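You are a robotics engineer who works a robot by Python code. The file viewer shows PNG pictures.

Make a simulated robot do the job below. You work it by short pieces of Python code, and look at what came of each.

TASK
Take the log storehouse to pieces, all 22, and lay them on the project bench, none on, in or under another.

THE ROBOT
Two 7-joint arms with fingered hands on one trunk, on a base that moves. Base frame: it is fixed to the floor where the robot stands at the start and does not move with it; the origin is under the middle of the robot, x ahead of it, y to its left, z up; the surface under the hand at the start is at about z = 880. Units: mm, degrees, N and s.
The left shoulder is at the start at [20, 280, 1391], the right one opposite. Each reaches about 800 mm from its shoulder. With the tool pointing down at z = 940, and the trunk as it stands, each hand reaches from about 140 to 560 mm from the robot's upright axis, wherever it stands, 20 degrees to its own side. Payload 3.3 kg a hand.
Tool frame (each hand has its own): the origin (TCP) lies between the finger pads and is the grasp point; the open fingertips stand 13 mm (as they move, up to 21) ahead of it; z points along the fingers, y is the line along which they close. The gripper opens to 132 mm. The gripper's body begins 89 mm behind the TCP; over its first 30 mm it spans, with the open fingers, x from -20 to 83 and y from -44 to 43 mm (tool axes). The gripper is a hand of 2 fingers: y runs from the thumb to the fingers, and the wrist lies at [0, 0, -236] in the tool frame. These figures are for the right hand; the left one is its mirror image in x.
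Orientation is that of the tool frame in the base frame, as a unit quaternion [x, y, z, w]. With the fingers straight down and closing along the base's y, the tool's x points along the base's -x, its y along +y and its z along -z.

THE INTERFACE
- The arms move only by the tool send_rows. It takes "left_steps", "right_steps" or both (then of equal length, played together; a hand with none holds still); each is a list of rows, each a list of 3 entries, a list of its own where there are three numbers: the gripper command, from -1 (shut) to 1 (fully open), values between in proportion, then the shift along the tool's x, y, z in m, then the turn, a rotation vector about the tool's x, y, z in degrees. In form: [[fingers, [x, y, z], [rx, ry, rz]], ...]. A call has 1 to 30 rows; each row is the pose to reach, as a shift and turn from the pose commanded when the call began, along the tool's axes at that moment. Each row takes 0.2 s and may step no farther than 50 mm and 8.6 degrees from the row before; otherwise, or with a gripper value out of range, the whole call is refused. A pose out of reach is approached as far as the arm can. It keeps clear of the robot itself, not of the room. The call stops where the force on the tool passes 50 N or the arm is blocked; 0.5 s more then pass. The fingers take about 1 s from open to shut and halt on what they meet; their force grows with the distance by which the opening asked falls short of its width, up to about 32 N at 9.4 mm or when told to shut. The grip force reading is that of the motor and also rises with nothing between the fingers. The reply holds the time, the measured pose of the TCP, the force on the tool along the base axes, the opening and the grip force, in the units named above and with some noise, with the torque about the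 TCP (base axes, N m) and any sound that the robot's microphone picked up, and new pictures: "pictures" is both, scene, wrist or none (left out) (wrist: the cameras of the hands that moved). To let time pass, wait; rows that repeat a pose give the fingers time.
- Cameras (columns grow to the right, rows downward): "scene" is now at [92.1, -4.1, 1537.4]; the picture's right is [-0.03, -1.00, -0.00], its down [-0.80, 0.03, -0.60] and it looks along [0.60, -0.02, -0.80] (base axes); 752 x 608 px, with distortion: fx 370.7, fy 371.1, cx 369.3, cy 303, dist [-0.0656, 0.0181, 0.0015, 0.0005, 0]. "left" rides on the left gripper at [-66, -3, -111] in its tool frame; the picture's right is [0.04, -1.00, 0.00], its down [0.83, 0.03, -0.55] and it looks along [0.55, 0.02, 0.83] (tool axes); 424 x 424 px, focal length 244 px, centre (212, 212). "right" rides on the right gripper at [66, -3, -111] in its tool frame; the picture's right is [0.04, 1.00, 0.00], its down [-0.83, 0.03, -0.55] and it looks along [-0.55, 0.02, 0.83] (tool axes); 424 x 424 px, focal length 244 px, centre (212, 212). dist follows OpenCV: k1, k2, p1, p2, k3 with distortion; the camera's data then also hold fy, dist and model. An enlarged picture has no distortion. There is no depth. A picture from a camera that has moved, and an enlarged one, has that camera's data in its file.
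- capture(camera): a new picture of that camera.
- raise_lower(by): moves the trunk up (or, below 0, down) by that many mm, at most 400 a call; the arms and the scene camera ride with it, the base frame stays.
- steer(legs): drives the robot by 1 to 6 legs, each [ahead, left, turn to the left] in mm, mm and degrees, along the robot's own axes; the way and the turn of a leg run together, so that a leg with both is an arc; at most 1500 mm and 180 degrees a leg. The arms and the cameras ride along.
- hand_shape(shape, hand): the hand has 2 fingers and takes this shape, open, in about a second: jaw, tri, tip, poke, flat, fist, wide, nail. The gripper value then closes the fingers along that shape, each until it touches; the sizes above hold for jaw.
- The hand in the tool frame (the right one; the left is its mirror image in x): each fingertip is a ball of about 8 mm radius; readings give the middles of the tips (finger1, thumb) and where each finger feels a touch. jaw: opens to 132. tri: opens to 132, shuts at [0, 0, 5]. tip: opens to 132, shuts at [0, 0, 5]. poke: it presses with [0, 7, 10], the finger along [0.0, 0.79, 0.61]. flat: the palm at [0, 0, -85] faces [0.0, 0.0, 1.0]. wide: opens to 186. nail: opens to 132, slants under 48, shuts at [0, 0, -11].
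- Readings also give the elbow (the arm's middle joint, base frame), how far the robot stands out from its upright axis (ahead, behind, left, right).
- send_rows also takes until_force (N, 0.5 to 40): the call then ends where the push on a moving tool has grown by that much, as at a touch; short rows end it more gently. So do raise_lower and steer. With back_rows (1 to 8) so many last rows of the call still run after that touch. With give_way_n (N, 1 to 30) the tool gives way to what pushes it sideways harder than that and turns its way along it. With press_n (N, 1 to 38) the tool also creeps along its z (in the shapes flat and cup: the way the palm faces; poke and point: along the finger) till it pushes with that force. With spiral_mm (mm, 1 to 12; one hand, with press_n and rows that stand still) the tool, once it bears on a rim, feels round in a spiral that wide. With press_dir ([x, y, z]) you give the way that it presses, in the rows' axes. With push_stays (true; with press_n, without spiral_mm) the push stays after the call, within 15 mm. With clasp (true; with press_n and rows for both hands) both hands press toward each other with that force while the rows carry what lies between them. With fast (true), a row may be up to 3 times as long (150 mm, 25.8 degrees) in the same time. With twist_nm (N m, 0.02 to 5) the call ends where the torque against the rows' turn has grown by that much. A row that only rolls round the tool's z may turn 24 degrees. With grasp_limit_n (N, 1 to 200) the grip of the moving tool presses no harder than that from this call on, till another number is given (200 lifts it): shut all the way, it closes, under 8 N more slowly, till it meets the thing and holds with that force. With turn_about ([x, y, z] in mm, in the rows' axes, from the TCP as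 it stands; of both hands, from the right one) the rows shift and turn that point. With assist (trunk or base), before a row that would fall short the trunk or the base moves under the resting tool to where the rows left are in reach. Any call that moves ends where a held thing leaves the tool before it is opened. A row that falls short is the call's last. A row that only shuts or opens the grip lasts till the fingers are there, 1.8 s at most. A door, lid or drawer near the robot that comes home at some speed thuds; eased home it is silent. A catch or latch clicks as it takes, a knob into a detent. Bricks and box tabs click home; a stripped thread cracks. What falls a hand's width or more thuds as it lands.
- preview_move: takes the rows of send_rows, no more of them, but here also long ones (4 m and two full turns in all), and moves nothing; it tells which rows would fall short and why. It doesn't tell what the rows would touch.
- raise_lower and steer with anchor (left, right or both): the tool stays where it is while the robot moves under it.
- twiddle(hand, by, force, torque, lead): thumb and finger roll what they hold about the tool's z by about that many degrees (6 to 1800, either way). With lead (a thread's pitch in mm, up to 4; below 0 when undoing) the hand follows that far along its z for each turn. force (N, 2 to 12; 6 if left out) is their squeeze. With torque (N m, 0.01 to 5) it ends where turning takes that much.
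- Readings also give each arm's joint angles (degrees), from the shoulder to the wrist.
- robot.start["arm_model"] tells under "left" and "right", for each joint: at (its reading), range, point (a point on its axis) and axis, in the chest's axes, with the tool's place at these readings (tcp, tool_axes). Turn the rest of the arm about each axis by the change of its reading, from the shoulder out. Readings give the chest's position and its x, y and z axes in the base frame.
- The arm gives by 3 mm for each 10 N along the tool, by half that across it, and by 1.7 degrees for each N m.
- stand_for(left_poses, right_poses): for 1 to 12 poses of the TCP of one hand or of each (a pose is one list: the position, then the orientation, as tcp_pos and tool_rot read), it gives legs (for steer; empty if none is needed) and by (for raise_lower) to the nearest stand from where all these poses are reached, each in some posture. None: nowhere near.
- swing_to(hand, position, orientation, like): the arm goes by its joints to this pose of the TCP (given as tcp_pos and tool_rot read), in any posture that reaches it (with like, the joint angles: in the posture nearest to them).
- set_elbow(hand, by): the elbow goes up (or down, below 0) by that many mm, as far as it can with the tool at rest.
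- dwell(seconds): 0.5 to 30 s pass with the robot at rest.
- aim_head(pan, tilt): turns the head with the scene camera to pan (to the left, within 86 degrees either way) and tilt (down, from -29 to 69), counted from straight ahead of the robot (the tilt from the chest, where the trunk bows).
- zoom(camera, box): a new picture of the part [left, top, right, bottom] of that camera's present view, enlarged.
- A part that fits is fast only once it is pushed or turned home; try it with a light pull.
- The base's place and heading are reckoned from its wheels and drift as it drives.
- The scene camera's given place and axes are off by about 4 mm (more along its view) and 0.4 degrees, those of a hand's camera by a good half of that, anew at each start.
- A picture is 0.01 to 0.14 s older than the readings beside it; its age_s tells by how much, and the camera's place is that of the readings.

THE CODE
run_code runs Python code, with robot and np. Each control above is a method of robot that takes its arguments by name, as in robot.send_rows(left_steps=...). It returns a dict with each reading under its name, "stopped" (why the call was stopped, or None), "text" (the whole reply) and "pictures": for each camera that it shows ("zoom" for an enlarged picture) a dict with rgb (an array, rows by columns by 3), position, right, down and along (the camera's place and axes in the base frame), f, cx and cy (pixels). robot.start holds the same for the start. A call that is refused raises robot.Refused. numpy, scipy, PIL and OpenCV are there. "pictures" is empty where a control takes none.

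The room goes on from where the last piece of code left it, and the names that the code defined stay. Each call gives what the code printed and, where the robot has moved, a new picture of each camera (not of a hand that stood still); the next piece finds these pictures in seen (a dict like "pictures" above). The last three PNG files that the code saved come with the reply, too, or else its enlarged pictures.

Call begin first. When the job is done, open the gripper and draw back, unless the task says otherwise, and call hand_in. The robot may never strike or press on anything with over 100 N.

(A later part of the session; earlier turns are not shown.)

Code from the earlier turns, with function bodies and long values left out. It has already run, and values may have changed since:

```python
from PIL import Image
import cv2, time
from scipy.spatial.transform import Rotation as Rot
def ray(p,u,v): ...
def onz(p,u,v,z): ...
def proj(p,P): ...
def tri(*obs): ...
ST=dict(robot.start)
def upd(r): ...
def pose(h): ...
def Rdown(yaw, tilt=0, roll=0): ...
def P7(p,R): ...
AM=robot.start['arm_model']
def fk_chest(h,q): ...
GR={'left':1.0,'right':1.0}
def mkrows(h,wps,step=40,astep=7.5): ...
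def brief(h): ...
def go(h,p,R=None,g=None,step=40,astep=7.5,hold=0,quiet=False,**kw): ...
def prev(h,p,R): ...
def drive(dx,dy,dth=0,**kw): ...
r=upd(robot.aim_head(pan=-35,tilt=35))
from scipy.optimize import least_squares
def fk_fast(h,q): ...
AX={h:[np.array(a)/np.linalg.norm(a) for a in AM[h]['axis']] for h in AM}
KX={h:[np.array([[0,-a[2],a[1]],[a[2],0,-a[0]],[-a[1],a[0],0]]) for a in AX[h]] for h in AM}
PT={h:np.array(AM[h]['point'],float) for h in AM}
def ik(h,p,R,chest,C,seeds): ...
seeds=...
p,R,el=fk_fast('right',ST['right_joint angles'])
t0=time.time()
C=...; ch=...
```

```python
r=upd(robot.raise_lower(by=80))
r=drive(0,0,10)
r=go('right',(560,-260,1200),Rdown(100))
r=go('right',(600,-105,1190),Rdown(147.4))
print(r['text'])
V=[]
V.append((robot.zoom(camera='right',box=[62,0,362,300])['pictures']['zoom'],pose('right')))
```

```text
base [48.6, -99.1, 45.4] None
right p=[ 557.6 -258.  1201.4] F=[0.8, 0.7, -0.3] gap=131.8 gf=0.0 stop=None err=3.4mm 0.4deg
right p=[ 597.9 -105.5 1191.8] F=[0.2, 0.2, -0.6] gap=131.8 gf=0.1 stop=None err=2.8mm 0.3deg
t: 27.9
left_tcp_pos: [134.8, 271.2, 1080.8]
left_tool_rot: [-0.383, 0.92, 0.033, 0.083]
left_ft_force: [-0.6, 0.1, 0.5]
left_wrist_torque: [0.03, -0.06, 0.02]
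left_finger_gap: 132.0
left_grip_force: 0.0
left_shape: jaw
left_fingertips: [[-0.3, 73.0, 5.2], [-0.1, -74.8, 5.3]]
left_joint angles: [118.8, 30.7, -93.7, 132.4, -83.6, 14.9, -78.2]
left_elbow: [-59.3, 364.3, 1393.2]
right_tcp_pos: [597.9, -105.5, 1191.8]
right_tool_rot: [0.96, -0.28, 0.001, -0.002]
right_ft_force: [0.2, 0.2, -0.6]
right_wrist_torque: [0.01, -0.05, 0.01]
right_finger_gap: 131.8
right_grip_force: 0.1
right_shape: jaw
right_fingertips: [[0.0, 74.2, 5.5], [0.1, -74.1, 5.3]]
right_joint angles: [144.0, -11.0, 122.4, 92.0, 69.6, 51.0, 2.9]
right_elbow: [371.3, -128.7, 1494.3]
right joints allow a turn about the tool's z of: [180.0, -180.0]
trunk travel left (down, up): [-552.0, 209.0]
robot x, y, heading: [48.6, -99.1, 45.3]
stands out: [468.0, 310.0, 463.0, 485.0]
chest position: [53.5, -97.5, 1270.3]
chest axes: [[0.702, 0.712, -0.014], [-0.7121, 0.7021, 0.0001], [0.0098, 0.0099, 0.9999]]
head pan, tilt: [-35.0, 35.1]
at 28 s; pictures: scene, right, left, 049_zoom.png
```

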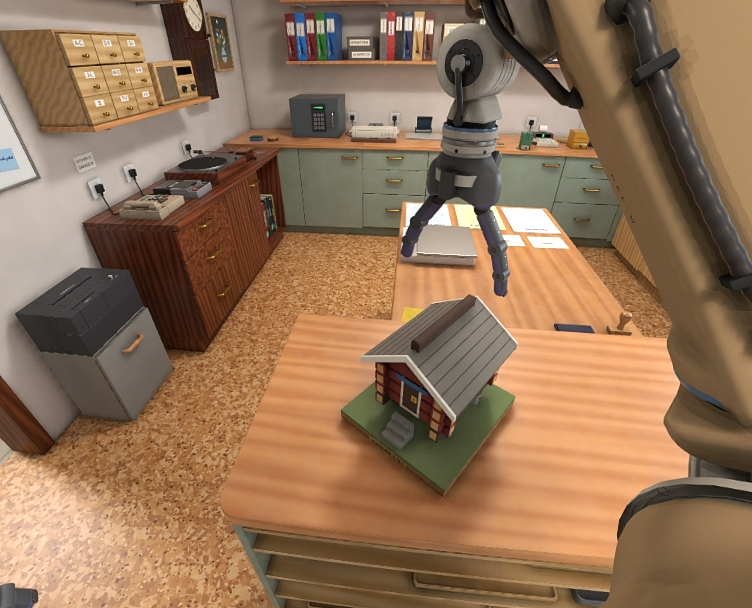

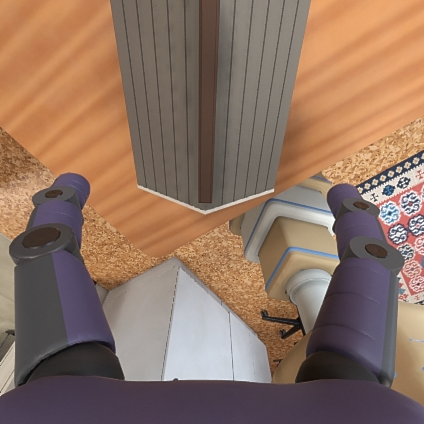

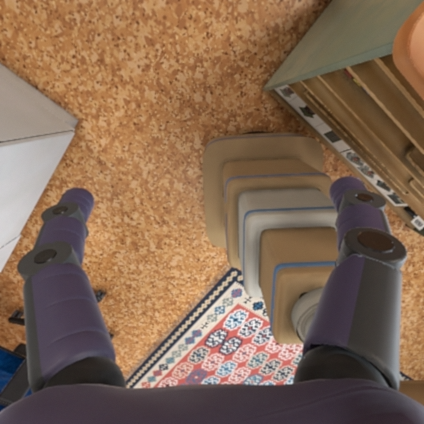

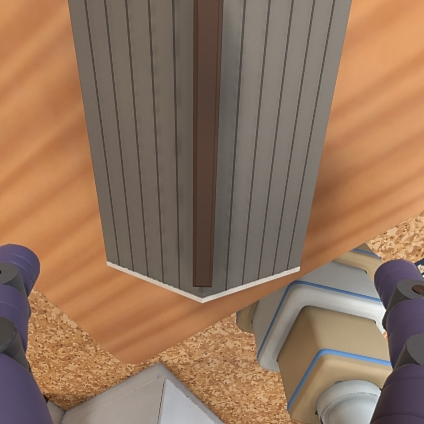

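```python
V=[]
def view_at(yaw,c,z,off,box=[62,20,362,320],tilt=0):
    R=Rdown(yaw,tilt); tx=Rdown(yaw).apply([1,0,0])
    go('right',np.array([c[0],c[1],z])+tx*off,R)
    upd(robot.dwell(seconds=0.5))
    p=robot.zoom(camera='right',box=box)['pictures']['zoom']; p['pose']=pose('right'); return p
for yaw in [147.4,57.4,-20]:
    V.append(view_at(yaw,(613,-112),1190,70))
print(ST['right_joint angles'])
```

```text
right p=[ 675.7 -151.2 1188.9] F=[0.5, -0.1, 0.6] gap=131.8 gf=0.0 stop=None err=4.2mm 0.1deg
right p=[ 574.1 -171.8 1191.4] F=[0.5, 0.1, 0.1] gap=131.8 gf=0.0 stop=None err=2.0mm 0.4deg
right p=[ 547.6  -85.9 1190.4] F=[0.3, 0.4, 0.9] gap=131.8 gf=0.0 stop=None err=2.2mm 0.2deg
[155.8, -15.5, 138.3, 104.8, 51.6, 53.6, 164.8]
at 36 s; pictures: scene, right, 053_zoom.png, 056_zoom.png, 059_zoom.png
```

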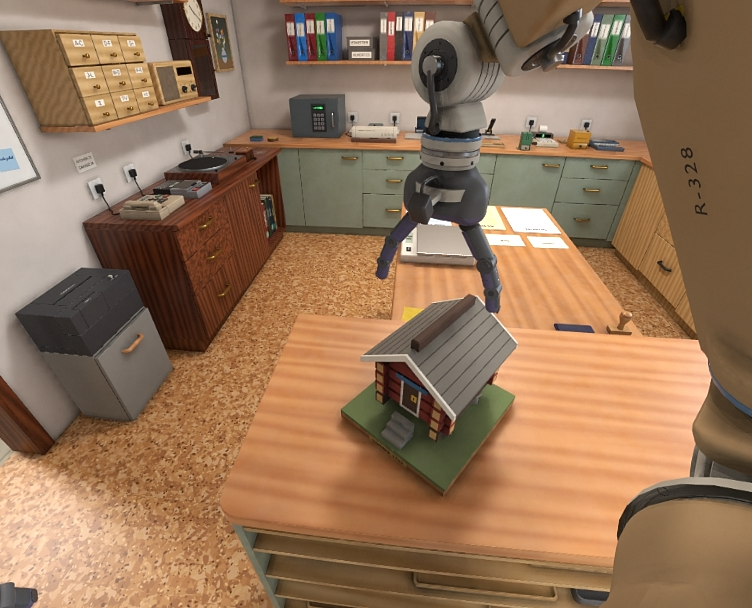

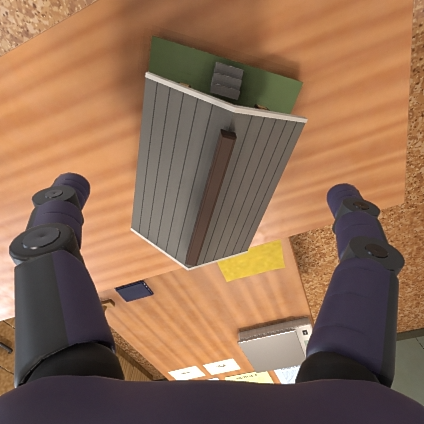

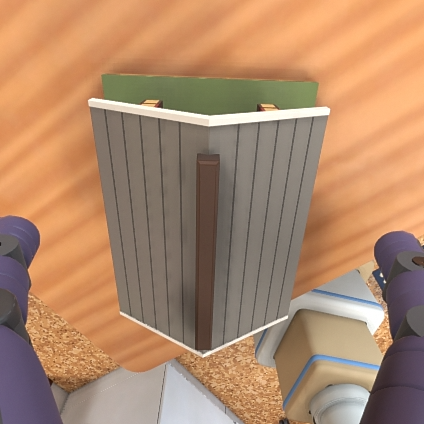

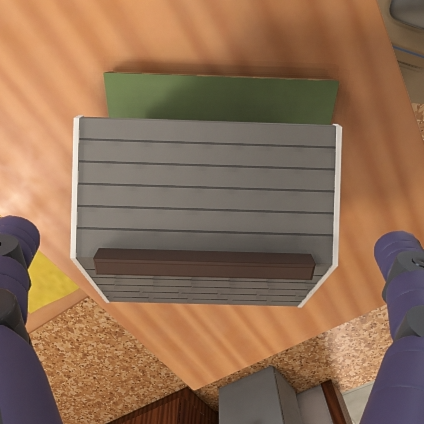

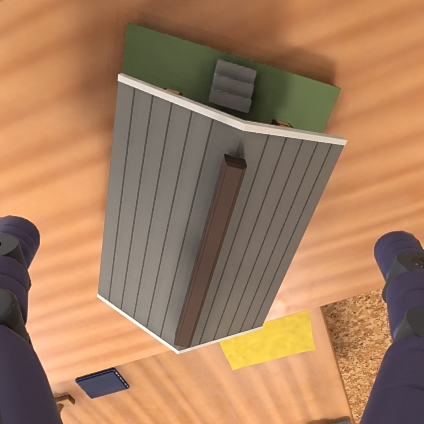

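```python
from PIL import ImageDraw
def crops(items,fn,h=12,s=8,cols=5):
    n=len(items); W=2*h*s; im=Image.new('RGB',(cols*(W+4),((n+cols-1)//cols)*(W+4)),(255,255,255))
    for i,(p,u,v,lab) in enumerate(items):
        M=np.array([[1/s,0,u-h],[0,1/s,v-h]])
        c=cv2.warpAffine(np.ascontiguousarray(p['rgb']),M,(W,W),flags=cv2.INTER_CUBIC|cv2.WARP_INVERSE_MAP)
        c=Image.fromarray(c); d=ImageDraw.Draw(c)
        for k in range(-h,h+1,2):
            for (x,y) in [(W/2+k*s,W/2),(W/2,W/2+k*s)]: d.ellipse([x-1,y-1,x+1,y+1],fill=(0,255,255) if k else (255,0,255))
        d.text((2,2),f"{lab} {u:.1f},{v:.1f}",fill=(255,255,0))
        im.paste(c,((i%cols)*(W+4),(i//cols)*(W+4)))
    im.save(fn)
obs={'gBL':{0:(103,73.5)},'gBR':{0:(319,81),1:(104,72)},'gFR':{1:(339,80),2:(126,24)},'gFL':{2:(341,87)},
'eBL':{0:(89,101),1:(107,302),2:(262,328)},'aB':{0:(210,120),1:(70,258),2:(179,353)},'eBR':{0:(330,110),1:(74,118),2:(97,295)},
'eFL':{0:(120,315),1:(302,307),2:(346,142)},'aF':{0:(204,357),1:(339,267),2:(244,127)},'eFR':{0:(288,318),1:(342,126),2:(118,76)}}
crops([(V[i],*uv,f'{k}{i}') for k in obs for i,uv in obs[k].items()],'c.png',cols=6)
```

```text
at 36 s; pictures: c.png
```

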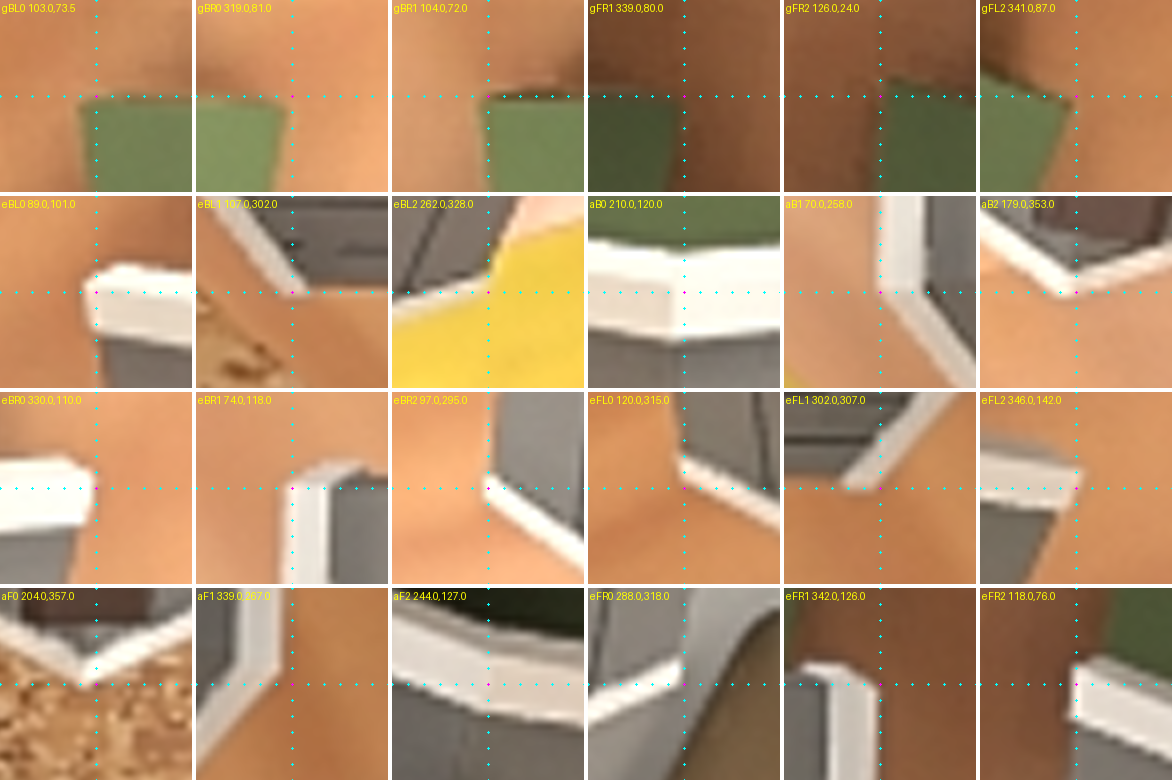

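```python
obs={'gBL':{0:(100.8,74.1)},'gBR':{0:(318.5,82.5),1:(102.9,72.6)},'gFR':{1:(338.9,80.6),2:(126.7,21.7)},'gFL':{2:(340.5,87.9)},
'eBL':{0:(87.4,99.9),1:(106.4,302.1),2:(262.2,326.9)},'aB':{0:(208.9,119.4),1:(69.7,257.7),2:(178.1,353.4)},'eBR':{0:(329.6,108.6),1:(72.9,117.4),2:(96.3,295.9)},
'eFL':{0:(119.5,313.1),1:(300.5,307.2),2:(347.1,140.0)},'aF':{0:(202.6,357.2),1:(337.5,264.9),2:(243.9,125.0)},'eFR':{0:(287.5,317.0),1:(341.7,126.5),2:(117.7,74.0)}}
def corr(p,c):
    """apply mount correction c (3 shift, 3 rot deg; camera axes)"""
    M=np.array([p['right'],p['down'],p['along']],float).T
    U,_,Vt=np.linalg.svd(M); M=U@Vt
    q=dict(p); q['position']=np.array(p['position'])+M@c[:3]
    M2=M@Rot.from_rotvec(c[3:6],degrees=True).as_matrix(); q['right'],q['down'],q['along']=M2.T
    return q
def hpts(x):
    cx,cy,th,L,W,ze,za,gF,gB,gW,zg,gv=x
    u=np.array([np.cos(np.radians(th)),np.sin(np.radians(th)),0]);v=np.array([-u[1],u[0],0]);o=np.array([cx,cy,0]);k=np.array([0,0,1])
    f=lambda a,b,z:o+a*u+b*v+z*k
    return {'gBL':f(gB,gv+gW,zg),'gBR':f(gB,gv-gW,zg),'gFR':f(gF,gv-gW,zg),'gFL':f(gF,gv+gW,zg),'eBL':f(L,W,ze),'eBR':f(L,-W,ze),'eFL':f(-L,W,ze),'eFR':f(-L,-W,ze),'aB':f(L,0,za),'aF':f(-L,0,za)}
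def res(x):
    H=hpts(x[:12]);c=x[12:18];o=[]
    Vc=[corr(p,c) for p in V]
    for k in obs:
        for i,uv in obs[k].items(): o+=list(proj(Vc[i],H[k])-np.array(uv)-0.5)
    return np.r_[np.array(o)/0.6,c[:3]/2,c[3:]/0.3]
x0=np.r_[613,-112,-32.6,99,89,1022,1082,-125,110,110,900,0,np.zeros(6)]
s=least_squares(res,x0); print(s.x, np.std(s.fun[:-6])*0.6); print(s.fun[:-6].reshape(-1,2).T*0.6)
print(np.sqrt(np.diag(np.linalg.inv(s.jac.T@s.jac))))
CAL=s.x[12:].copy(); HX=s.x[:12].copy()
for p in V: print(p['pose'][1].inv().apply(p['position']-p['pose'][0]), p['f'],p['cx'],p['cy'])
```

```text
[ 614.88 -110.22  -31.84  103.01   90.16 1016.21 1075.07 -134.33  110.35  112.02  892.38    0.03    1.43   -2.96   -1.12   -0.03    0.09   -0.05] 0.743695327889769
[[ 0.65  0.04 -1.3  -0.65  1.05  0.88  0.4  -1.23  0.16  0.12 -1.18  0.33  0.48 -1.08  1.16  0.49 -0.44  0.76  0.29 -1.39  1.29  0.09 -1.61  0.64]
 [ 0.78  0.3  -0.49 -0.48  0.24 -0.41  0.96 -0.23  0.62  0.79  0.13 -0.18  0.79 -0.55 -0.4   0.32 -0.51 -0.39  0.12  0.   -1.35  0.66 -1.05  0.29]]
[0.13 0.13 0.29 1.49 1.33 4.7  3.9  2.09 1.72 1.76 6.67 0.32 0.8  1.96 1.99 0.13 0.17 0.24]
[  66.83   -3.86 -110.16] 344.2 212.0 271.4
[  64.     -1.44 -109.06] 344.2 212.0 271.4
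[  66.29   -2.99 -110.55] 344.2 212.0 271.4
at 36 s; pictures: none, as the robot has not moved
```

```python
for i in range(6):
    r=upd(robot.dwell(seconds=0.5)); c=robot.capture(camera='right'); p=c['pictures']['right']
    print(r['right_tcp_pos'],r['right_tool_rot'],r['chest position'],p['position'],list(c.keys()) if i==0 else '')
print([repr(x) for x in p['along']], r['right_tcp_pos'][0].__repr__())
P,R=pose('right'); pc=corr(p,CAL)
it=[]
for t in ST['right_fingertips']:
    uv=proj(pc,P+R.apply(t))-0.5; print(uv,proj(p,P+R.apply(t))); it.append((p,uv[0],uv[1],'tip'))
crops(it,'c.png',h=30,s=6,cols=2)
```

```text
[547.9, -85.5, 1190.2] [0.172, 0.985, 0.001, -0.001] [52.3, -97.3, 1270.1] [ 484.7  -66.2 1301. ] ['stopped', 'text', 'taken', 'pictures']
[547.9, -85.5, 1190.2] [0.172, 0.985, 0.001, -0.001] [52.3, -97.3, 1270.1] [ 484.7  -66.2 1300.9] 
[547.9, -85.5, 1190.2] [0.172, 0.985, 0.001, -0.001] [52.3, -97.3, 1270.1] [ 484.7  -66.2 1301. ] 
[547.9, -85.5, 1190.2] [0.172, 0.985, 0.001, -0.001] [52.3, -97.3, 1270.1] [ 484.6  -66.2 1301. ] 
[547.9, -85.5, 1190.2] [0.172, 0.985, 0.001, -0.001] [52.3, -97.3, 1270.1] [ 484.6  -66.2 1300.9] 
[547.9, -85.5, 1190.2] [0.172, 0.985, 0.001, -0.001] [52.3, -97.3, 1270.1] [ 484.6  -66.2 1300.9] 
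['np.float64(0.5253)', 'np.float64(-0.1641)', 'np.float64(-0.8349)'] 547.9
[341.82 205.72] [346.45 200.84]
[ 73.34 196.1 ] [ 75.78 191.24]
at 39 s; pictures: scene, c.png
```

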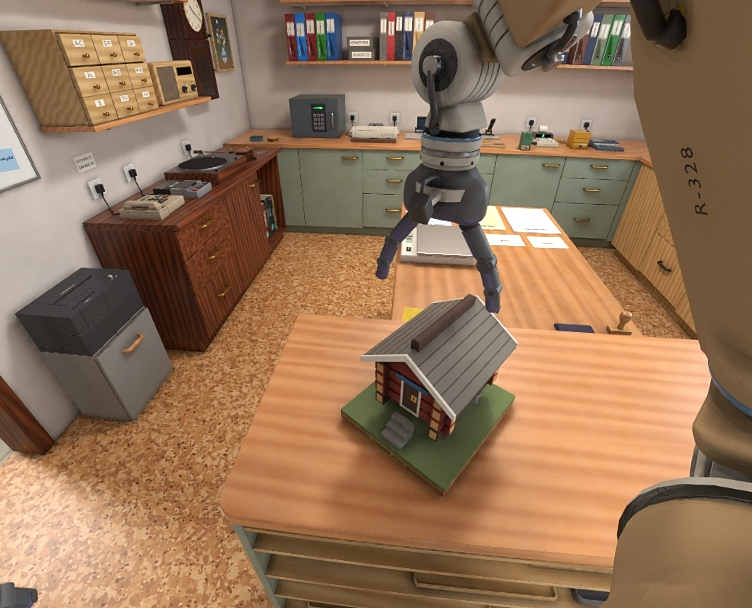

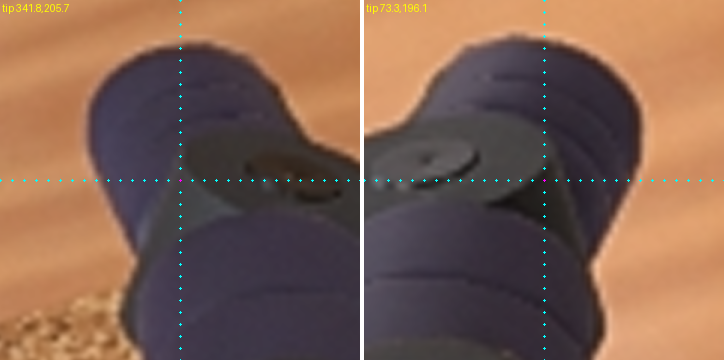

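```python
def settle(n=6):
    last=None
    for i in range(n):
        upd(robot.dwell(seconds=0.7)); p=np.array(ST['right_tcp_pos'])
        if last is not None and np.linalg.norm(p-last)<0.25: break
        last=p
    return i
def view_at(yaw,c,z,off,box=[62,20,362,320],tilt=0):
    R=Rdown(yaw,tilt); tx=Rdown(yaw).apply([1,0,0])
    go('right',np.array([c[0],c[1],z])+tx*off,R,quiet=True)
    n=settle()
    p=robot.zoom(camera='right',box=box)['pictures']['zoom']; p['pose']=pose('right'); print(n,p['pose'][0]); return p
V0=V[:3]; obs0={k:dict(v) for k,v in obs.items()}
H=hpts(HX); V=[]; obs={k:{} for k in obs0}
for i,yaw in [(2,-20),(1,57.4),(0,147.4)]:
  for z,off in [(1190,70),(1250,85)]:
    p=view_at(yaw,(613,-112),z,off); j=len(V); V.append(p)
    ks=[k for k in obs0 if i in obs0[k]]
    a=np.array([obs0[k][i] for k in ks],np.float32)
    pr0=np.array([proj(corr(V0[i],CAL),H[k]) for k in ks]); pr1=np.array([proj(corr(p,CAL),H[k]) for k in ks])
    for k,aa,q0,q1 in zip(ks,a,pr0,pr1):
        sc=np.linalg.norm(H[k]-V0[i]['position'])/np.linalg.norm(H[k]-p['position'])
        def patch(im,c,h,s):
            M=np.array([[s/4,0,c[0]-h*s],[0,s/4,c[1]-h*s]]); return cv2.warpAffine(np.ascontiguousarray(im),M,(8*h+1,8*h+1),flags=cv2.INTER_CUBIC|cv2.WARP_INVERSE_MAP)
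        T=patch(V0[i]['rgb'],aa,6,1/sc); g=aa+q1-q0; I=patch(p['rgb'],g,11,1)
        m=cv2.matchTemplate(I,T,cv2.TM_CCOEFF_NORMED); _,mx,_,loc=cv2.minMaxLoc(m)
        if mx>0.9: obs[k][j]=tuple(g+(np.array(loc)-20)/4)
s=least_squares(res,np.r_[HX,np.zeros(6)],loss='soft_l1'); print(s.x, np.std(s.fun[:-6])*0.6); print(s.fun[:-6].reshape(-1,2).T*0.6)
print(np.sqrt(np.diag(np.linalg.inv(s.jac.T@s.jac))))
Image.fromarray(V[-1]['rgb']).save('c.png')
```

```text
1 [ 547.6  -88.4 1188.9]
1 [ 531.1  -82.4 1250.1]
1 [ 575.2 -172.5 1191.1]
1 [ 568.  -183.4 1247.5]
1 [ 670.7 -151.9 1192.5]
1 [ 685.6 -155.8 1250.7]
[ 615.34 -110.93  -31.85  102.42   89.52 1017.85 1076.28 -133.44  109.52  111.01  895.62   -0.2     0.82   -2.26   -0.88   -0.14    0.16   -0.07] 0.6166871424426771
[[-0.16  0.84 -0.5  -0.36 -0.24  0.54  0.47  0.27 -0.24 -0.36  0.37  0.07 -0.53 -0.44 -1.59 -1.07  0.39 -0.08 -0.32  0.32 -0.52 -0.94  0.76  0.72  0.24  0.4
  -0.17 -0.15  0.79  0.26  0.26  0.13  0.36 -0.59  0.63  2.43  0.39 -0.41 -0.68  1.16  0.12 -0.16 -0.7  -0.77]
 [ 0.31  0.73 -0.13 -0.77 -0.11  0.01 -0.52  0.74  0.5  -0.45 -0.45  0.2   0.34  0.15 -0.91 -0.06  0.47 -0.28  0.83  0.62 -1.14 -0.03  0.29 -0.62  0.74 -0.04
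  -0.94  0.36  0.07 -0.32  0.24 -0.54 -0.34  0.28  0.99 -0.61 -0.37  0.68 -0.84  0.18  0.26  0.62  0.06 -1.16]]
[0.13 0.16 0.3  1.03 0.9  4.32 3.89 1.44 1.18 1.21 5.61 0.32 0.87 2.06 2.14 0.12 0.17 0.26]
at 57 s; pictures: scene, right, c.png
```

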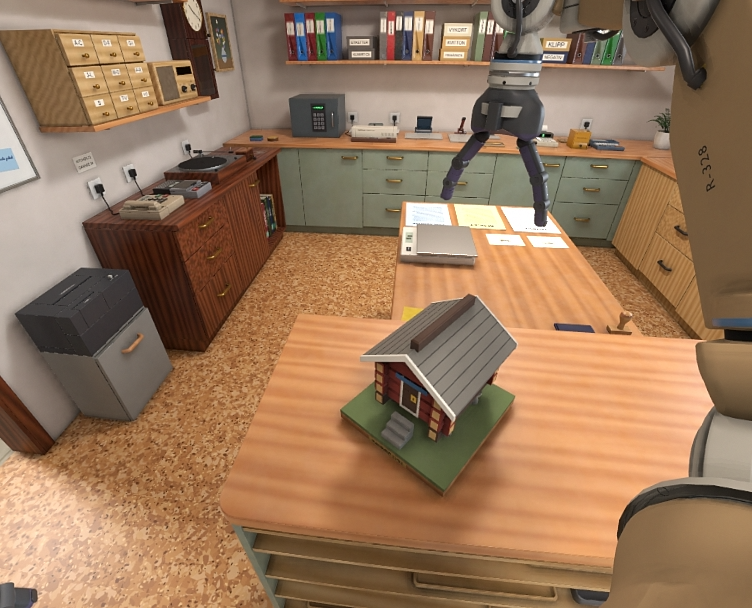

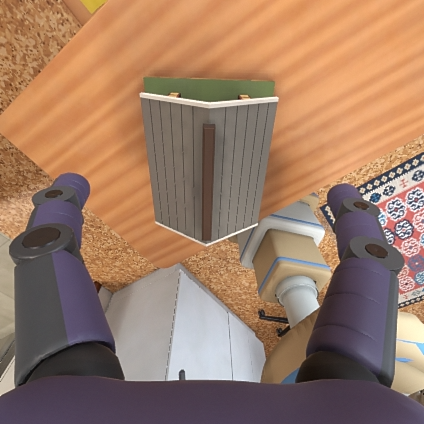

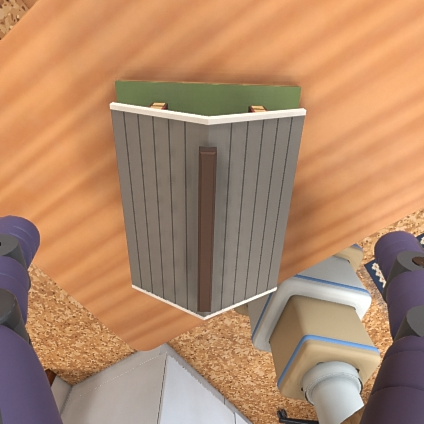

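```python
CAL=s.x[12:].copy(); HX=s.x[:12].copy()
go('right',(600,-400,1180),Rdown(90),g=-1)
print(ST['right_fingertips'])
r=upd(robot.raise_lower(by=-80)); 
go('right',(600,-400,910),Rdown(90)); settle()
cl=robot.capture(camera='right')['pictures']['right']; Image.fromarray(cl['rgb']).save('c.png')
r=go('right',(600,-400,875),Rdown(90),step=3,until_force=3)
r=upd(robot.dwell(seconds=1)); print(r['text'])
go('right',(600,-400,950),Rdown(90))
```

```text
right p=[ 600.8 -401.3 1177.6] F=[0.0, 0.6, 0.4] gap=96.3 gf=0.0 stop=None err=2.8mm 0.8deg
[[-0.2, 51.1, 5.9], [-0.6, -63.7, 5.1]]
right p=[ 604.1 -400.9  905.6] F=[-0.3, -0.9, -0.5] gap=28.2 gf=0.1 stop=None err=6.1mm 0.2deg
right p=[ 600.  -400.3  893.3] F=[0.2, -0.2, 0.1] gap=0.0 gf=31.7 stop=stopped in row 8 (right hand): the force on the tool changed by as much as was asked; the commanded pose now lies on the row's line, as far along as the tool got err=18.3mm 0.1deg
t: 67.6
left_tcp_pos: [135.5, 270.8, 1001.0]
left_tool_rot: [-0.383, 0.919, 0.034, 0.083]
left_ft_force: [0.5, -0.9, -0.4]
left_mean force: [-0.13, -0.13, -0.16]
left_wrist_torque: [0.03, 0.0, 0.01]
left_finger_gap: 132.0
left_grip_force: 0.1
left_shape: jaw
left_fingertips: [[-0.3, 73.0, 5.2], [-0.1, -74.8, 5.3]]
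left_joint angles: [119.6, 30.8, -93.2, 133.1, -83.7, 15.0, -77.5]
left_elbow: [-56.1, 367.0, 1314.4]
right_tcp_pos: [599.7, -400.0, 893.4]
right_tool_rot: [0.707, -0.707, 0.002, 0.0]
right_ft_force: [0.2, 0.2, 0.4]
right_mean force: [-0.08, 0.02, 0.08]
right_wrist_torque: [0.01, -0.03, -0.03]
right_finger_gap: 0.0
right_grip_force: 32.3
right_shape: jaw
right_fingertips: [[-0.1, 4.3, 4.0], [0.1, -4.4, 2.5]]
right_joint angles: [116.8, 26.2, 102.4, 110.0, 59.9, 13.0, -1.9]
right_elbow: [534.4, -225.0, 1287.1]
trunk travel left (down, up): [-472.0, 289.0]
robot x, y, heading: [48.6, -99.1, 45.3]
stands out: [394.0, 310.0, 461.0, 674.0]
chest position: [56.0, -97.4, 1189.9]
chest axes: [[0.7017, 0.7119, -0.0299], [-0.7122, 0.702, 0.0012], [0.0218, 0.0204, 0.9996]]
head pan, tilt: [-35.0, 35.1]
right p=[ 599.3 -398.7  949.9] F=[-0.6, -0.3, 0.6] gap=0.0 gf=32.1 stop=None err=1.5mm 0.4deg
at 69 s; pictures: scene, right, left, c.png
```

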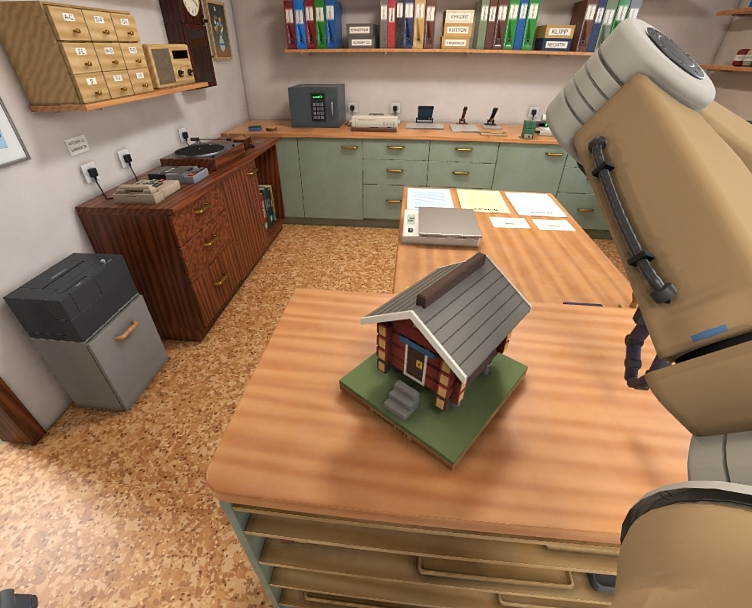

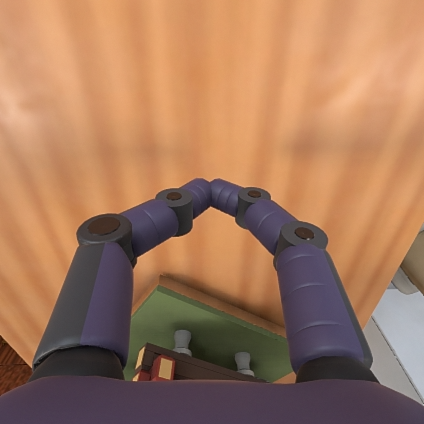

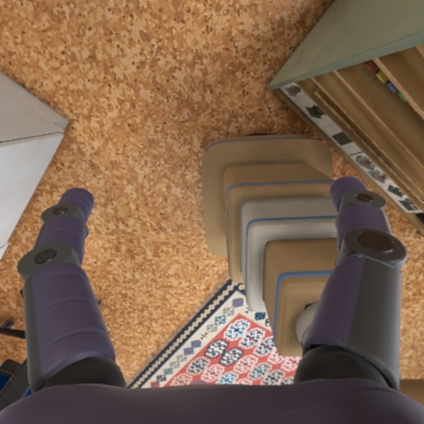

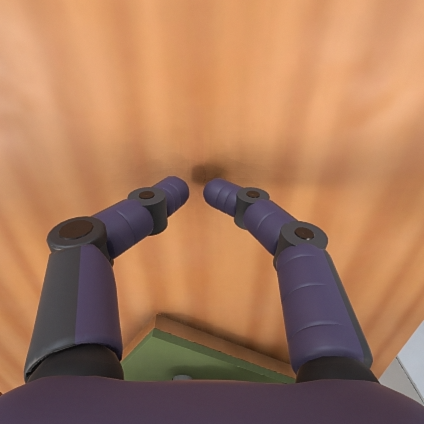

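```python
def grip(g,h='right',n=1,**kw):
    GR[h]=g
    r=upd(robot.send_rows(**{h+'_steps':[[float(g),[0,0,0],[0,0,0]]]*n},**kw)); return r
go('right',(600,-400,1000),Rdown(90))
ims=[]
for sh in ['jaw','tip']:
    if sh!='jaw': upd(robot.hand_shape(shape=sh,hand='right'))
    for g in [-0.2,-0.3,-0.4,-0.5,-0.6,-0.7,-0.8,-0.9]:
        t=ST['t']; r=grip(g); print(sh,g,r['right_finger_gap'],r['right_fingertips'],round(r['t']-t,2),r['right_grip_force'])
        if g in(-0.3,-0.7): ims.append(robot.capture(camera='right')['pictures']['right']['rgb'])
Image.fromarray(np.vstack([np.hstack(ims[:2]),np.hstack(ims[2:])])).save('c.png')
```

```text
right p=[ 600.5 -399.4 1002.1] F=[0.5, -1.1, 0.0] gap=0.0 gf=31.7 stop=None err=2.2mm 0.2deg
jaw -0.2 51.8 [[0.3, 34.5, 5.2], [0.4, -34.5, 5.0]] 1.1 0.1
jaw -0.3 44.4 [[0.2, 29.3, 5.4], [-1.0, -31.3, 5.3]] 0.9 0.1
jaw -0.4 39.2 [[-0.4, 26.7, 4.8], [-0.6, -29.0, 5.3]] 0.9 0.1
jaw -0.5 33.5 [[0.5, 21.6, 5.2], [-0.1, -23.6, 3.2]] 0.9 0.1
jaw -0.6 25.5 [[0.1, 19.0, 5.2], [0.3, -20.9, 3.6]] 0.9 0.0
jaw -0.7 19.0 [[0.2, 15.4, 4.8], [-0.5, -17.6, 5.1]] 0.9 0.1
jaw -0.8 10.4 [[-0.4, 4.7, 2.0], [0.4, -9.2, 2.0]] 0.9 0.1
jaw -0.9 6.6 [[0.4, 4.8, 3.1], [0.2, -8.3, 2.7]] 0.9 0.0
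tip -0.2 51.9 [[0.1, 32.3, 4.7], [-0.3, -35.3, 4.6]] 2.3 0.1
tip -0.3 44.2 [[0.4, 29.1, 4.4], [-0.7, -31.3, 3.6]] 0.9 0.0
tip -0.4 36.7 [[-0.5, 26.0, 4.7], [-0.1, -28.5, 5.5]] 0.9 0.1
tip -0.5 33.2 [[0.1, 23.2, 4.6], [0.4, -24.8, 4.1]] 0.9 0.1
tip -0.6 25.5 [[0.8, 18.3, 5.1], [-1.0, -20.4, 4.3]] 0.9 0.0
tip -0.7 18.7 [[0.0, 15.5, 3.9], [-0.1, -17.6, 4.2]] 0.9 0.0
tip -0.8 13.6 [[0.1, 14.1, 5.3], [0.0, -14.8, 3.9]] 1.0 0.0
tip -0.9 6.8 [[0.2, 11.1, 5.1], [0.5, -10.7, 4.6]] 1.1 0.0
at 87 s; pictures: scene, right, c.png
```

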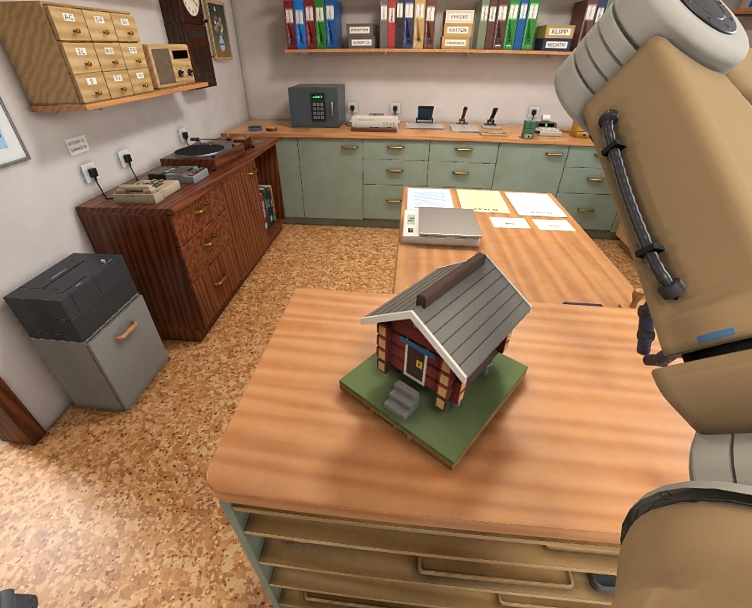

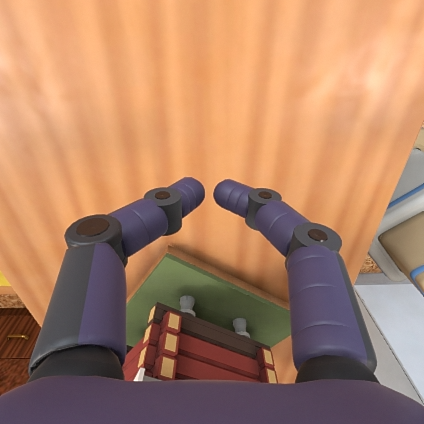

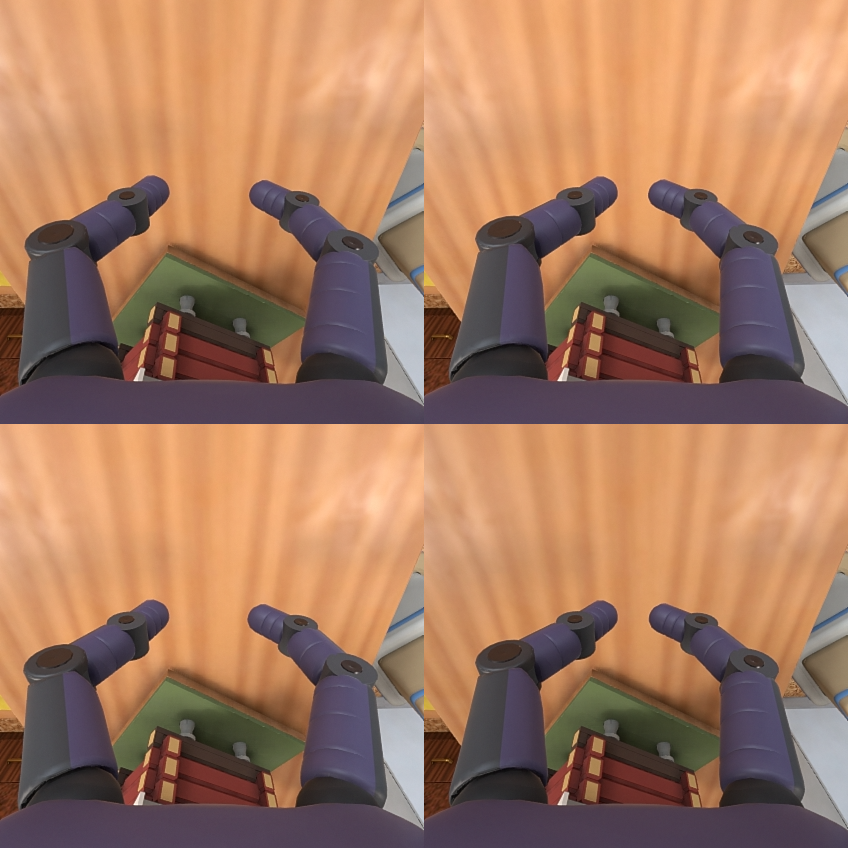

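```python
upd(robot.hand_shape(shape='jaw',hand='right')); grip(-0.9)
TH=HX[2]; O=np.array([HX[0],HX[1],0]); U=np.array([np.cos(np.radians(TH)),np.sin(np.radians(TH)),0]); Vv=np.array([-U[1],U[0],0])
def Hh(u,v,z): return O+u*U+v*Vv+np.array([0,0,z])
def toH(P): d=np.array(P)-O; return np.array([d@U,d@Vv,d[2]])
RS=Rdown(TH+180)   # closes across side logs (along v)
RE=Rdown(TH+90)    # closes across end logs (along u)
def fine(p,R,h='right',tol=0.6,n=3):
    for i in range(n):
        settle(); pe,Re=pose(h)
        if np.linalg.norm(pe-np.array(p))<tol and np.degrees((Re.inv()*R).magnitude())<0.5: break
        go(h,p,R,quiet=True,hold=1)
    else: settle()
    return pose(h)[0]
go('right',(600,-400,1150),Rdown(110))
go('right',Hh(0,0,1150),RS)
print(toH(fine(Hh(0,0,1120),RS)), ST['right_fingertips'])
cl=robot.capture(camera='right')['pictures']['right']; Image.fromarray(cl['rgb']).save('c.png')
r=go('right',Hh(0,0,1085),RS,step=2,until_force=2)
r=upd(robot.dwell(seconds=1)); print(toH(pose('right')[0]),r['right_mean force'],r['right_fingertips'])
go('right',Hh(0,0,1130),RS)
```

```text
right p=[ 597.8 -400.  1150. ] F=[1.1, 0.2, -0.3] gap=5.8 gf=0.0 stop=None err=2.2mm 0.5deg
right p=[ 615.9 -111.5 1148.4] F=[0.4, 0.1, 0.0] gap=5.8 gf=0.1 stop=None err=1.8mm 0.5deg
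[  -0.15    0.18 1122.3 ] [[0.4, 11.0, 5.4], [-0.4, -11.7, 5.4]]
right p=[ 615.6 -110.4 1104.1] F=[-0.5, -0.7, 0.6] gap=6.0 gf=0.0 stop=stopped in row 11 (right hand): the force on the tool changed by as much as was asked; the commanded pose now lies on the row's line, as far along as the tool got err=19.1mm 0.3deg
[  -0.24    1.07 1104.2 ] [-0.36, -0.62, 1.04] [[-0.5, 12.3, 4.6], [-0.4, -11.7, 5.4]]
right p=[ 615.3 -112.2 1129.3] F=[0.5, -0.5, 0.6] gap=6.0 gf=0.0 stop=None err=1.4mm 0.4deg
at 107 s; pictures: scene, right, c.png
```

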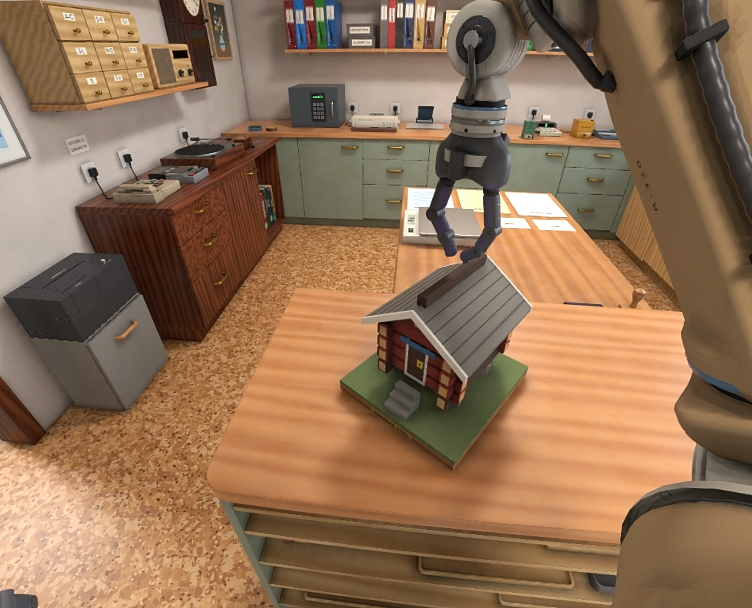

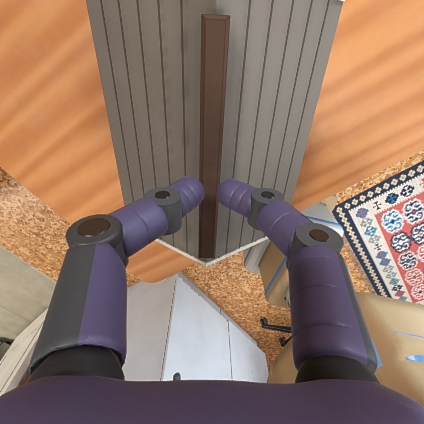

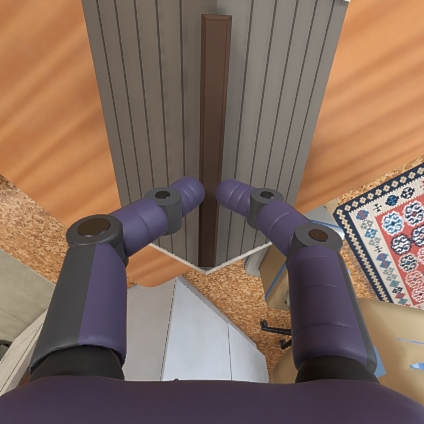

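```python
def gcmd(gap): return gap/66-1
grip(gcmd(40))
go('right',Hh(0,0,1089),RS,step=10,until_force=4)
print(toH(fine(Hh(0,0,1089),RS)))
f0=upd(robot.dwell(seconds=1))['right_mean force']
r=grip(-1,grasp_limit_n=16); r=grip(-1); print(r['text'])
r=go('right',pose('right')[0]+[0,0,12],RS,step=2,until_force=10)
r=upd(robot.dwell(seconds=1)); print(f0,r['right_mean force'],r['right_wrist_torque'],brief('right'))
robot.zoom(camera='scene',box=[330,230,550,470]);
```

```text
right p=[ 611.7 -108.4 1090.7] F=[0.0, 0.8, 0.8] gap=39.8 gf=0.0 stop=None err=4.7mm 0.2deg
[  -0.35    0.88 1089.7 ]
t: 121.5
left_tcp_pos: [135.4, 272.0, 1000.5]
left_tool_rot: [-0.383, 0.92, 0.034, 0.082]
left_ft_force: [-0.1, 0.5, 0.5]
left_mean force: [-0.19, 0.26, -0.27]
left_wrist_torque: [-0.03, 0.01, -0.03]
left_finger_gap: 132.0
left_grip_force: 0.1
left_shape: jaw
left_fingertips: [[-0.3, 73.0, 5.2], [-0.1, -74.8, 5.3]]
left_joint angles: [119.8, 30.8, -93.1, 133.2, -83.7, 15.2, -77.3]
left_elbow: [-56.1, 367.0, 1314.4]
right_tcp_pos: [615.6, -110.0, 1089.3]
right_tool_rot: [0.962, -0.274, -0.002, 0.003]
right_ft_force: [0.0, 0.2, 0.2]
right_mean force: [-0.53, -0.21, -0.23]
right_wrist_torque: [0.02, -0.02, 0.01]
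right_finger_gap: 9.6
right_grip_force: 16.0
right_shape: jaw
right_fingertips: [[-0.1, 12.9, 4.4], [0.7, -12.7, 4.0]]
right_touch: [[-0.1, 8.1, 4.4], [0.0, -7.0, 4.2]]
right_joint angles: [141.1, -9.2, 121.2, 91.1, 68.4, 48.4, -0.1]
right_elbow: [390.7, -119.9, 1402.5]
right joints allow a turn about the tool's z of: [190.0, -170.0]
trunk travel left (down, up): [-472.0, 289.0]
robot x, y, heading: [48.6, -99.0, 45.3]
stands out: [450.0, 310.0, 462.0, 500.0]
chest position: [55.1, -94.9, 1189.4]
chest axes: [[0.7017, 0.7118, -0.0305], [-0.7122, 0.702, 0.0003], [0.0216, 0.0215, 0.9995]]
head pan, tilt: [-35.0, 35.1]
right p=[ 614.5 -111.1 1101. ] F=[0.3, 0.6, -1.5] gap=9.6 gf=16.3 stop=None err=1.6mm 0.3deg
[0.19, -0.18, 0.04] [0.06, -0.09, -0.74] [0.01, 0.01, -0.02] right p=[ 614.6 -111.2 1100.7] F=[0.8, 0.3, -1.0] gap=9.6 gf=16.3 stop=None
at 124 s; pictures: scene, right, 170_zoom.png
```

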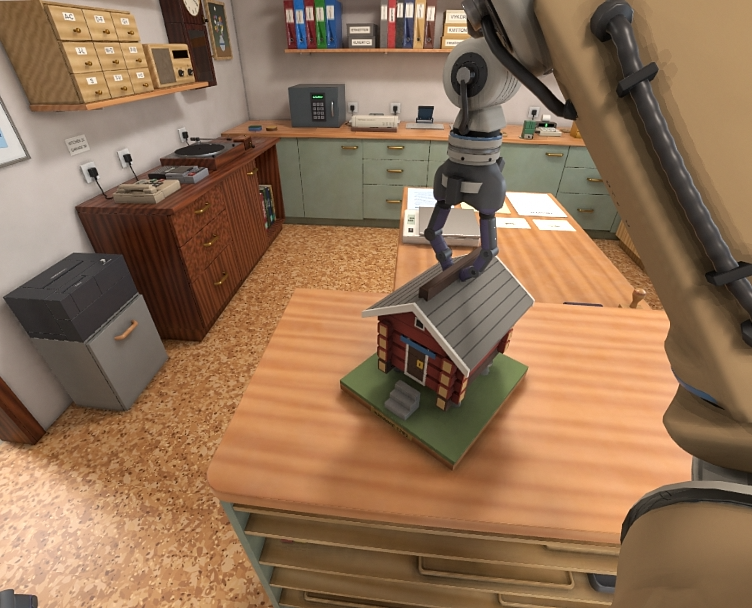

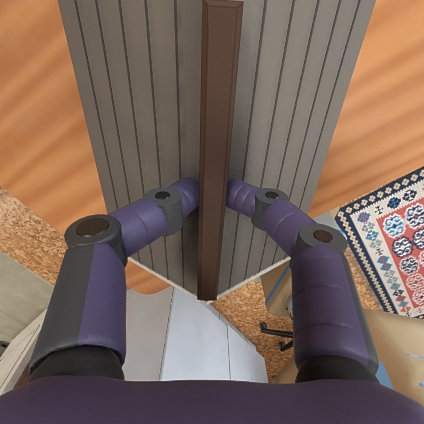

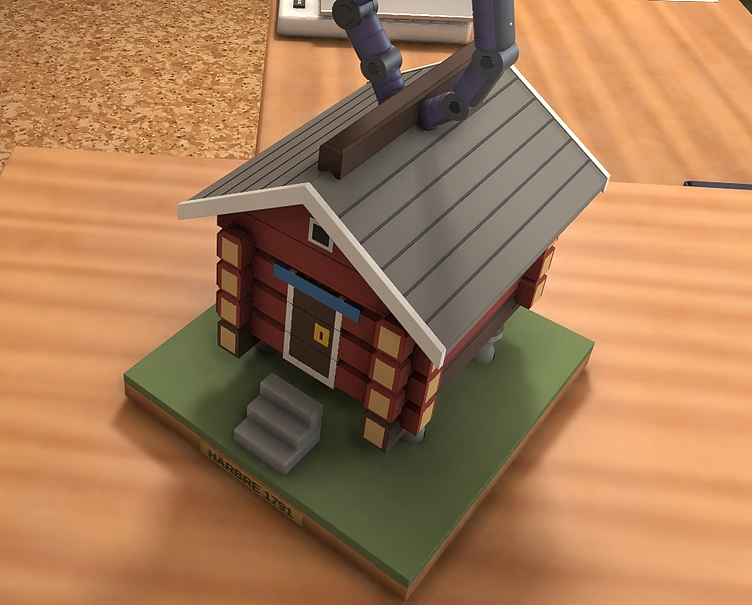

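```python
r=go('right',Hh(0,0,1130),RS,step=4)
r=go('right',Hh(0,0,1200),RS,step=10)
settle()
A1=robot.zoom(camera='scene',box=[310,150,570,470])['pictures']['zoom']
for p in [(780,-420,960),(760,-620,960),(780,-740,960)]:
    print(p,prev('right',p,Rdown(94)))
    print(robot.stand_for(right_poses=[P7(p,Rdown(94))])['text'])
```

```text
right p=[ 617.2 -110.  1129.5] F=[0.5, -0.4, 0.2] gap=9.6 gf=16.1 stop=None err=2.1mm 0.3deg
right p=[ 615.2 -112.4 1200.5] F=[0.4, -0.1, -1.0] gap=9.6 gf=15.5 stop=None err=1.6mm 0.4deg
(780, -420, 960) every row is in reach
right fingertips at the last pose, as now bent (base frame): [[766.0, -422.0, 957.0], [791.0, -420.0, 958.0]]
legs: [[-75.0, -150.0, 0.0]]
by: 0.0
(760, -620, 960) right hand would fall short: row 1 (row 1: the arm is stretched; short by 53.0 mm and 5.0 degrees; no clear posture reaches the last pose from here; it does with the base 0.0 mm ahead and -100.0 to the left; it does with the tool turned by [2.0, -30.0, 0.0] degrees about the base axes; with assist the robot looks for a place from which the rows are in reach)
right fingertips at the last pose, as now bent (base frame): [[746.0, -621.0, 957.0], [770.0, -620.0, 958.0]]
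legs: [[-150.0, -225.0, 0.0]]
by: 0.0
(780, -740, 960) right hand would fall short: row 1 (row 1: the arm is stretched; short by 173.0 mm and 14.0 degrees; no clear posture reaches the last pose from here; it does with the base 0.0 mm ahead and -200.0 to the left; with assist the robot looks for a place from which the rows are in reach)
right fingertips at the last pose, as now bent (base frame): [[765.0, -741.0, 958.0], [790.0, -740.0, 959.0]]
legs: [[-225.0, -300.0, 0.0], [0.0, 0.0, 15.0]]
by: 0.0
at 129 s; pictures: scene, right, 176_zoom.png
```

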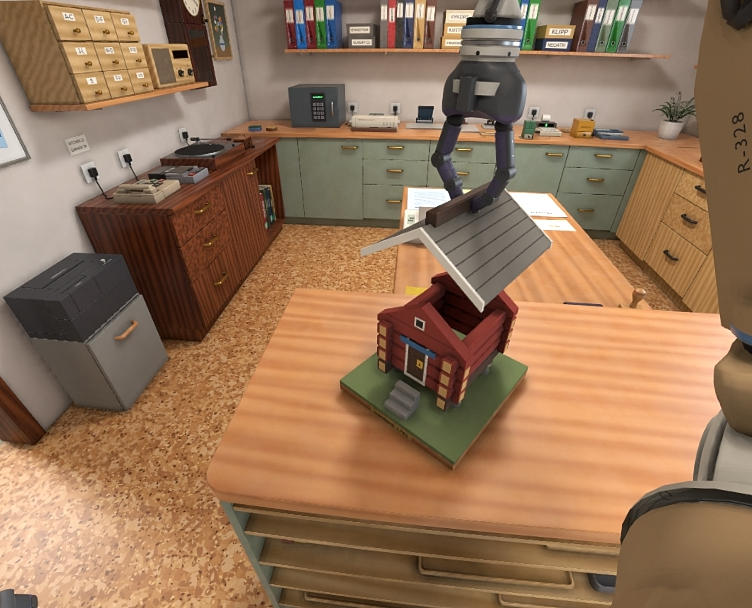

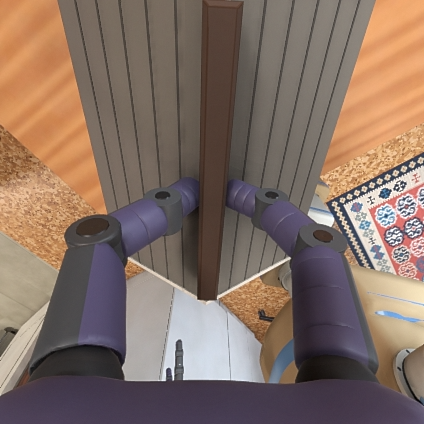

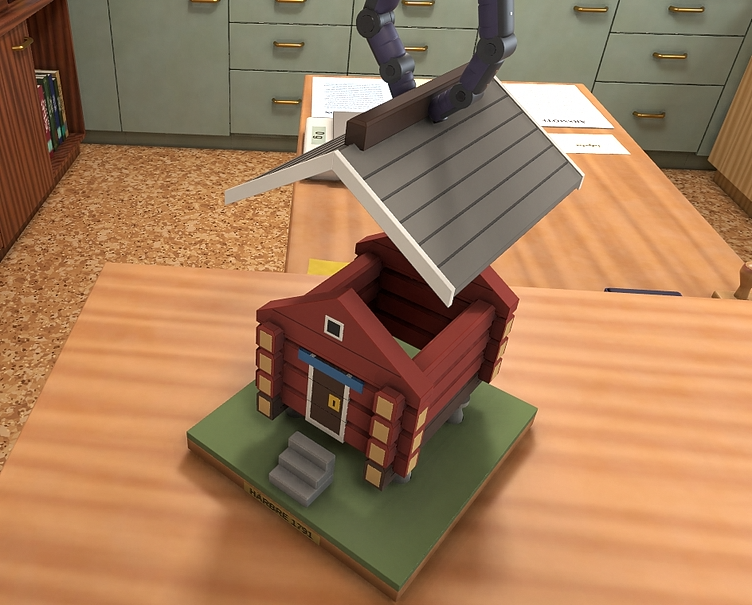

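```python
go('right',(640,-330,1170),Rdown(94),step=20,astep=4)
r=drive(15,-380)
r=upd(robot.aim_head(pan=-45,tilt=40))
print(brief('right'))
S=r['pictures']['scene']
```

```text
right p=[ 640.2 -328.8 1171.2] F=[-0.2, 0.1, -0.6] gap=9.6 gf=16.4 stop=None err=1.7mm 0.6deg
base [59.0, -488.3, 45.7] None
right p=[ 652.8 -707.8 1171.9] F=[-0.6, 0.3, -0.3] gap=9.6 gf=16.5 stop=None
at 137 s; pictures: scene, right, left
```

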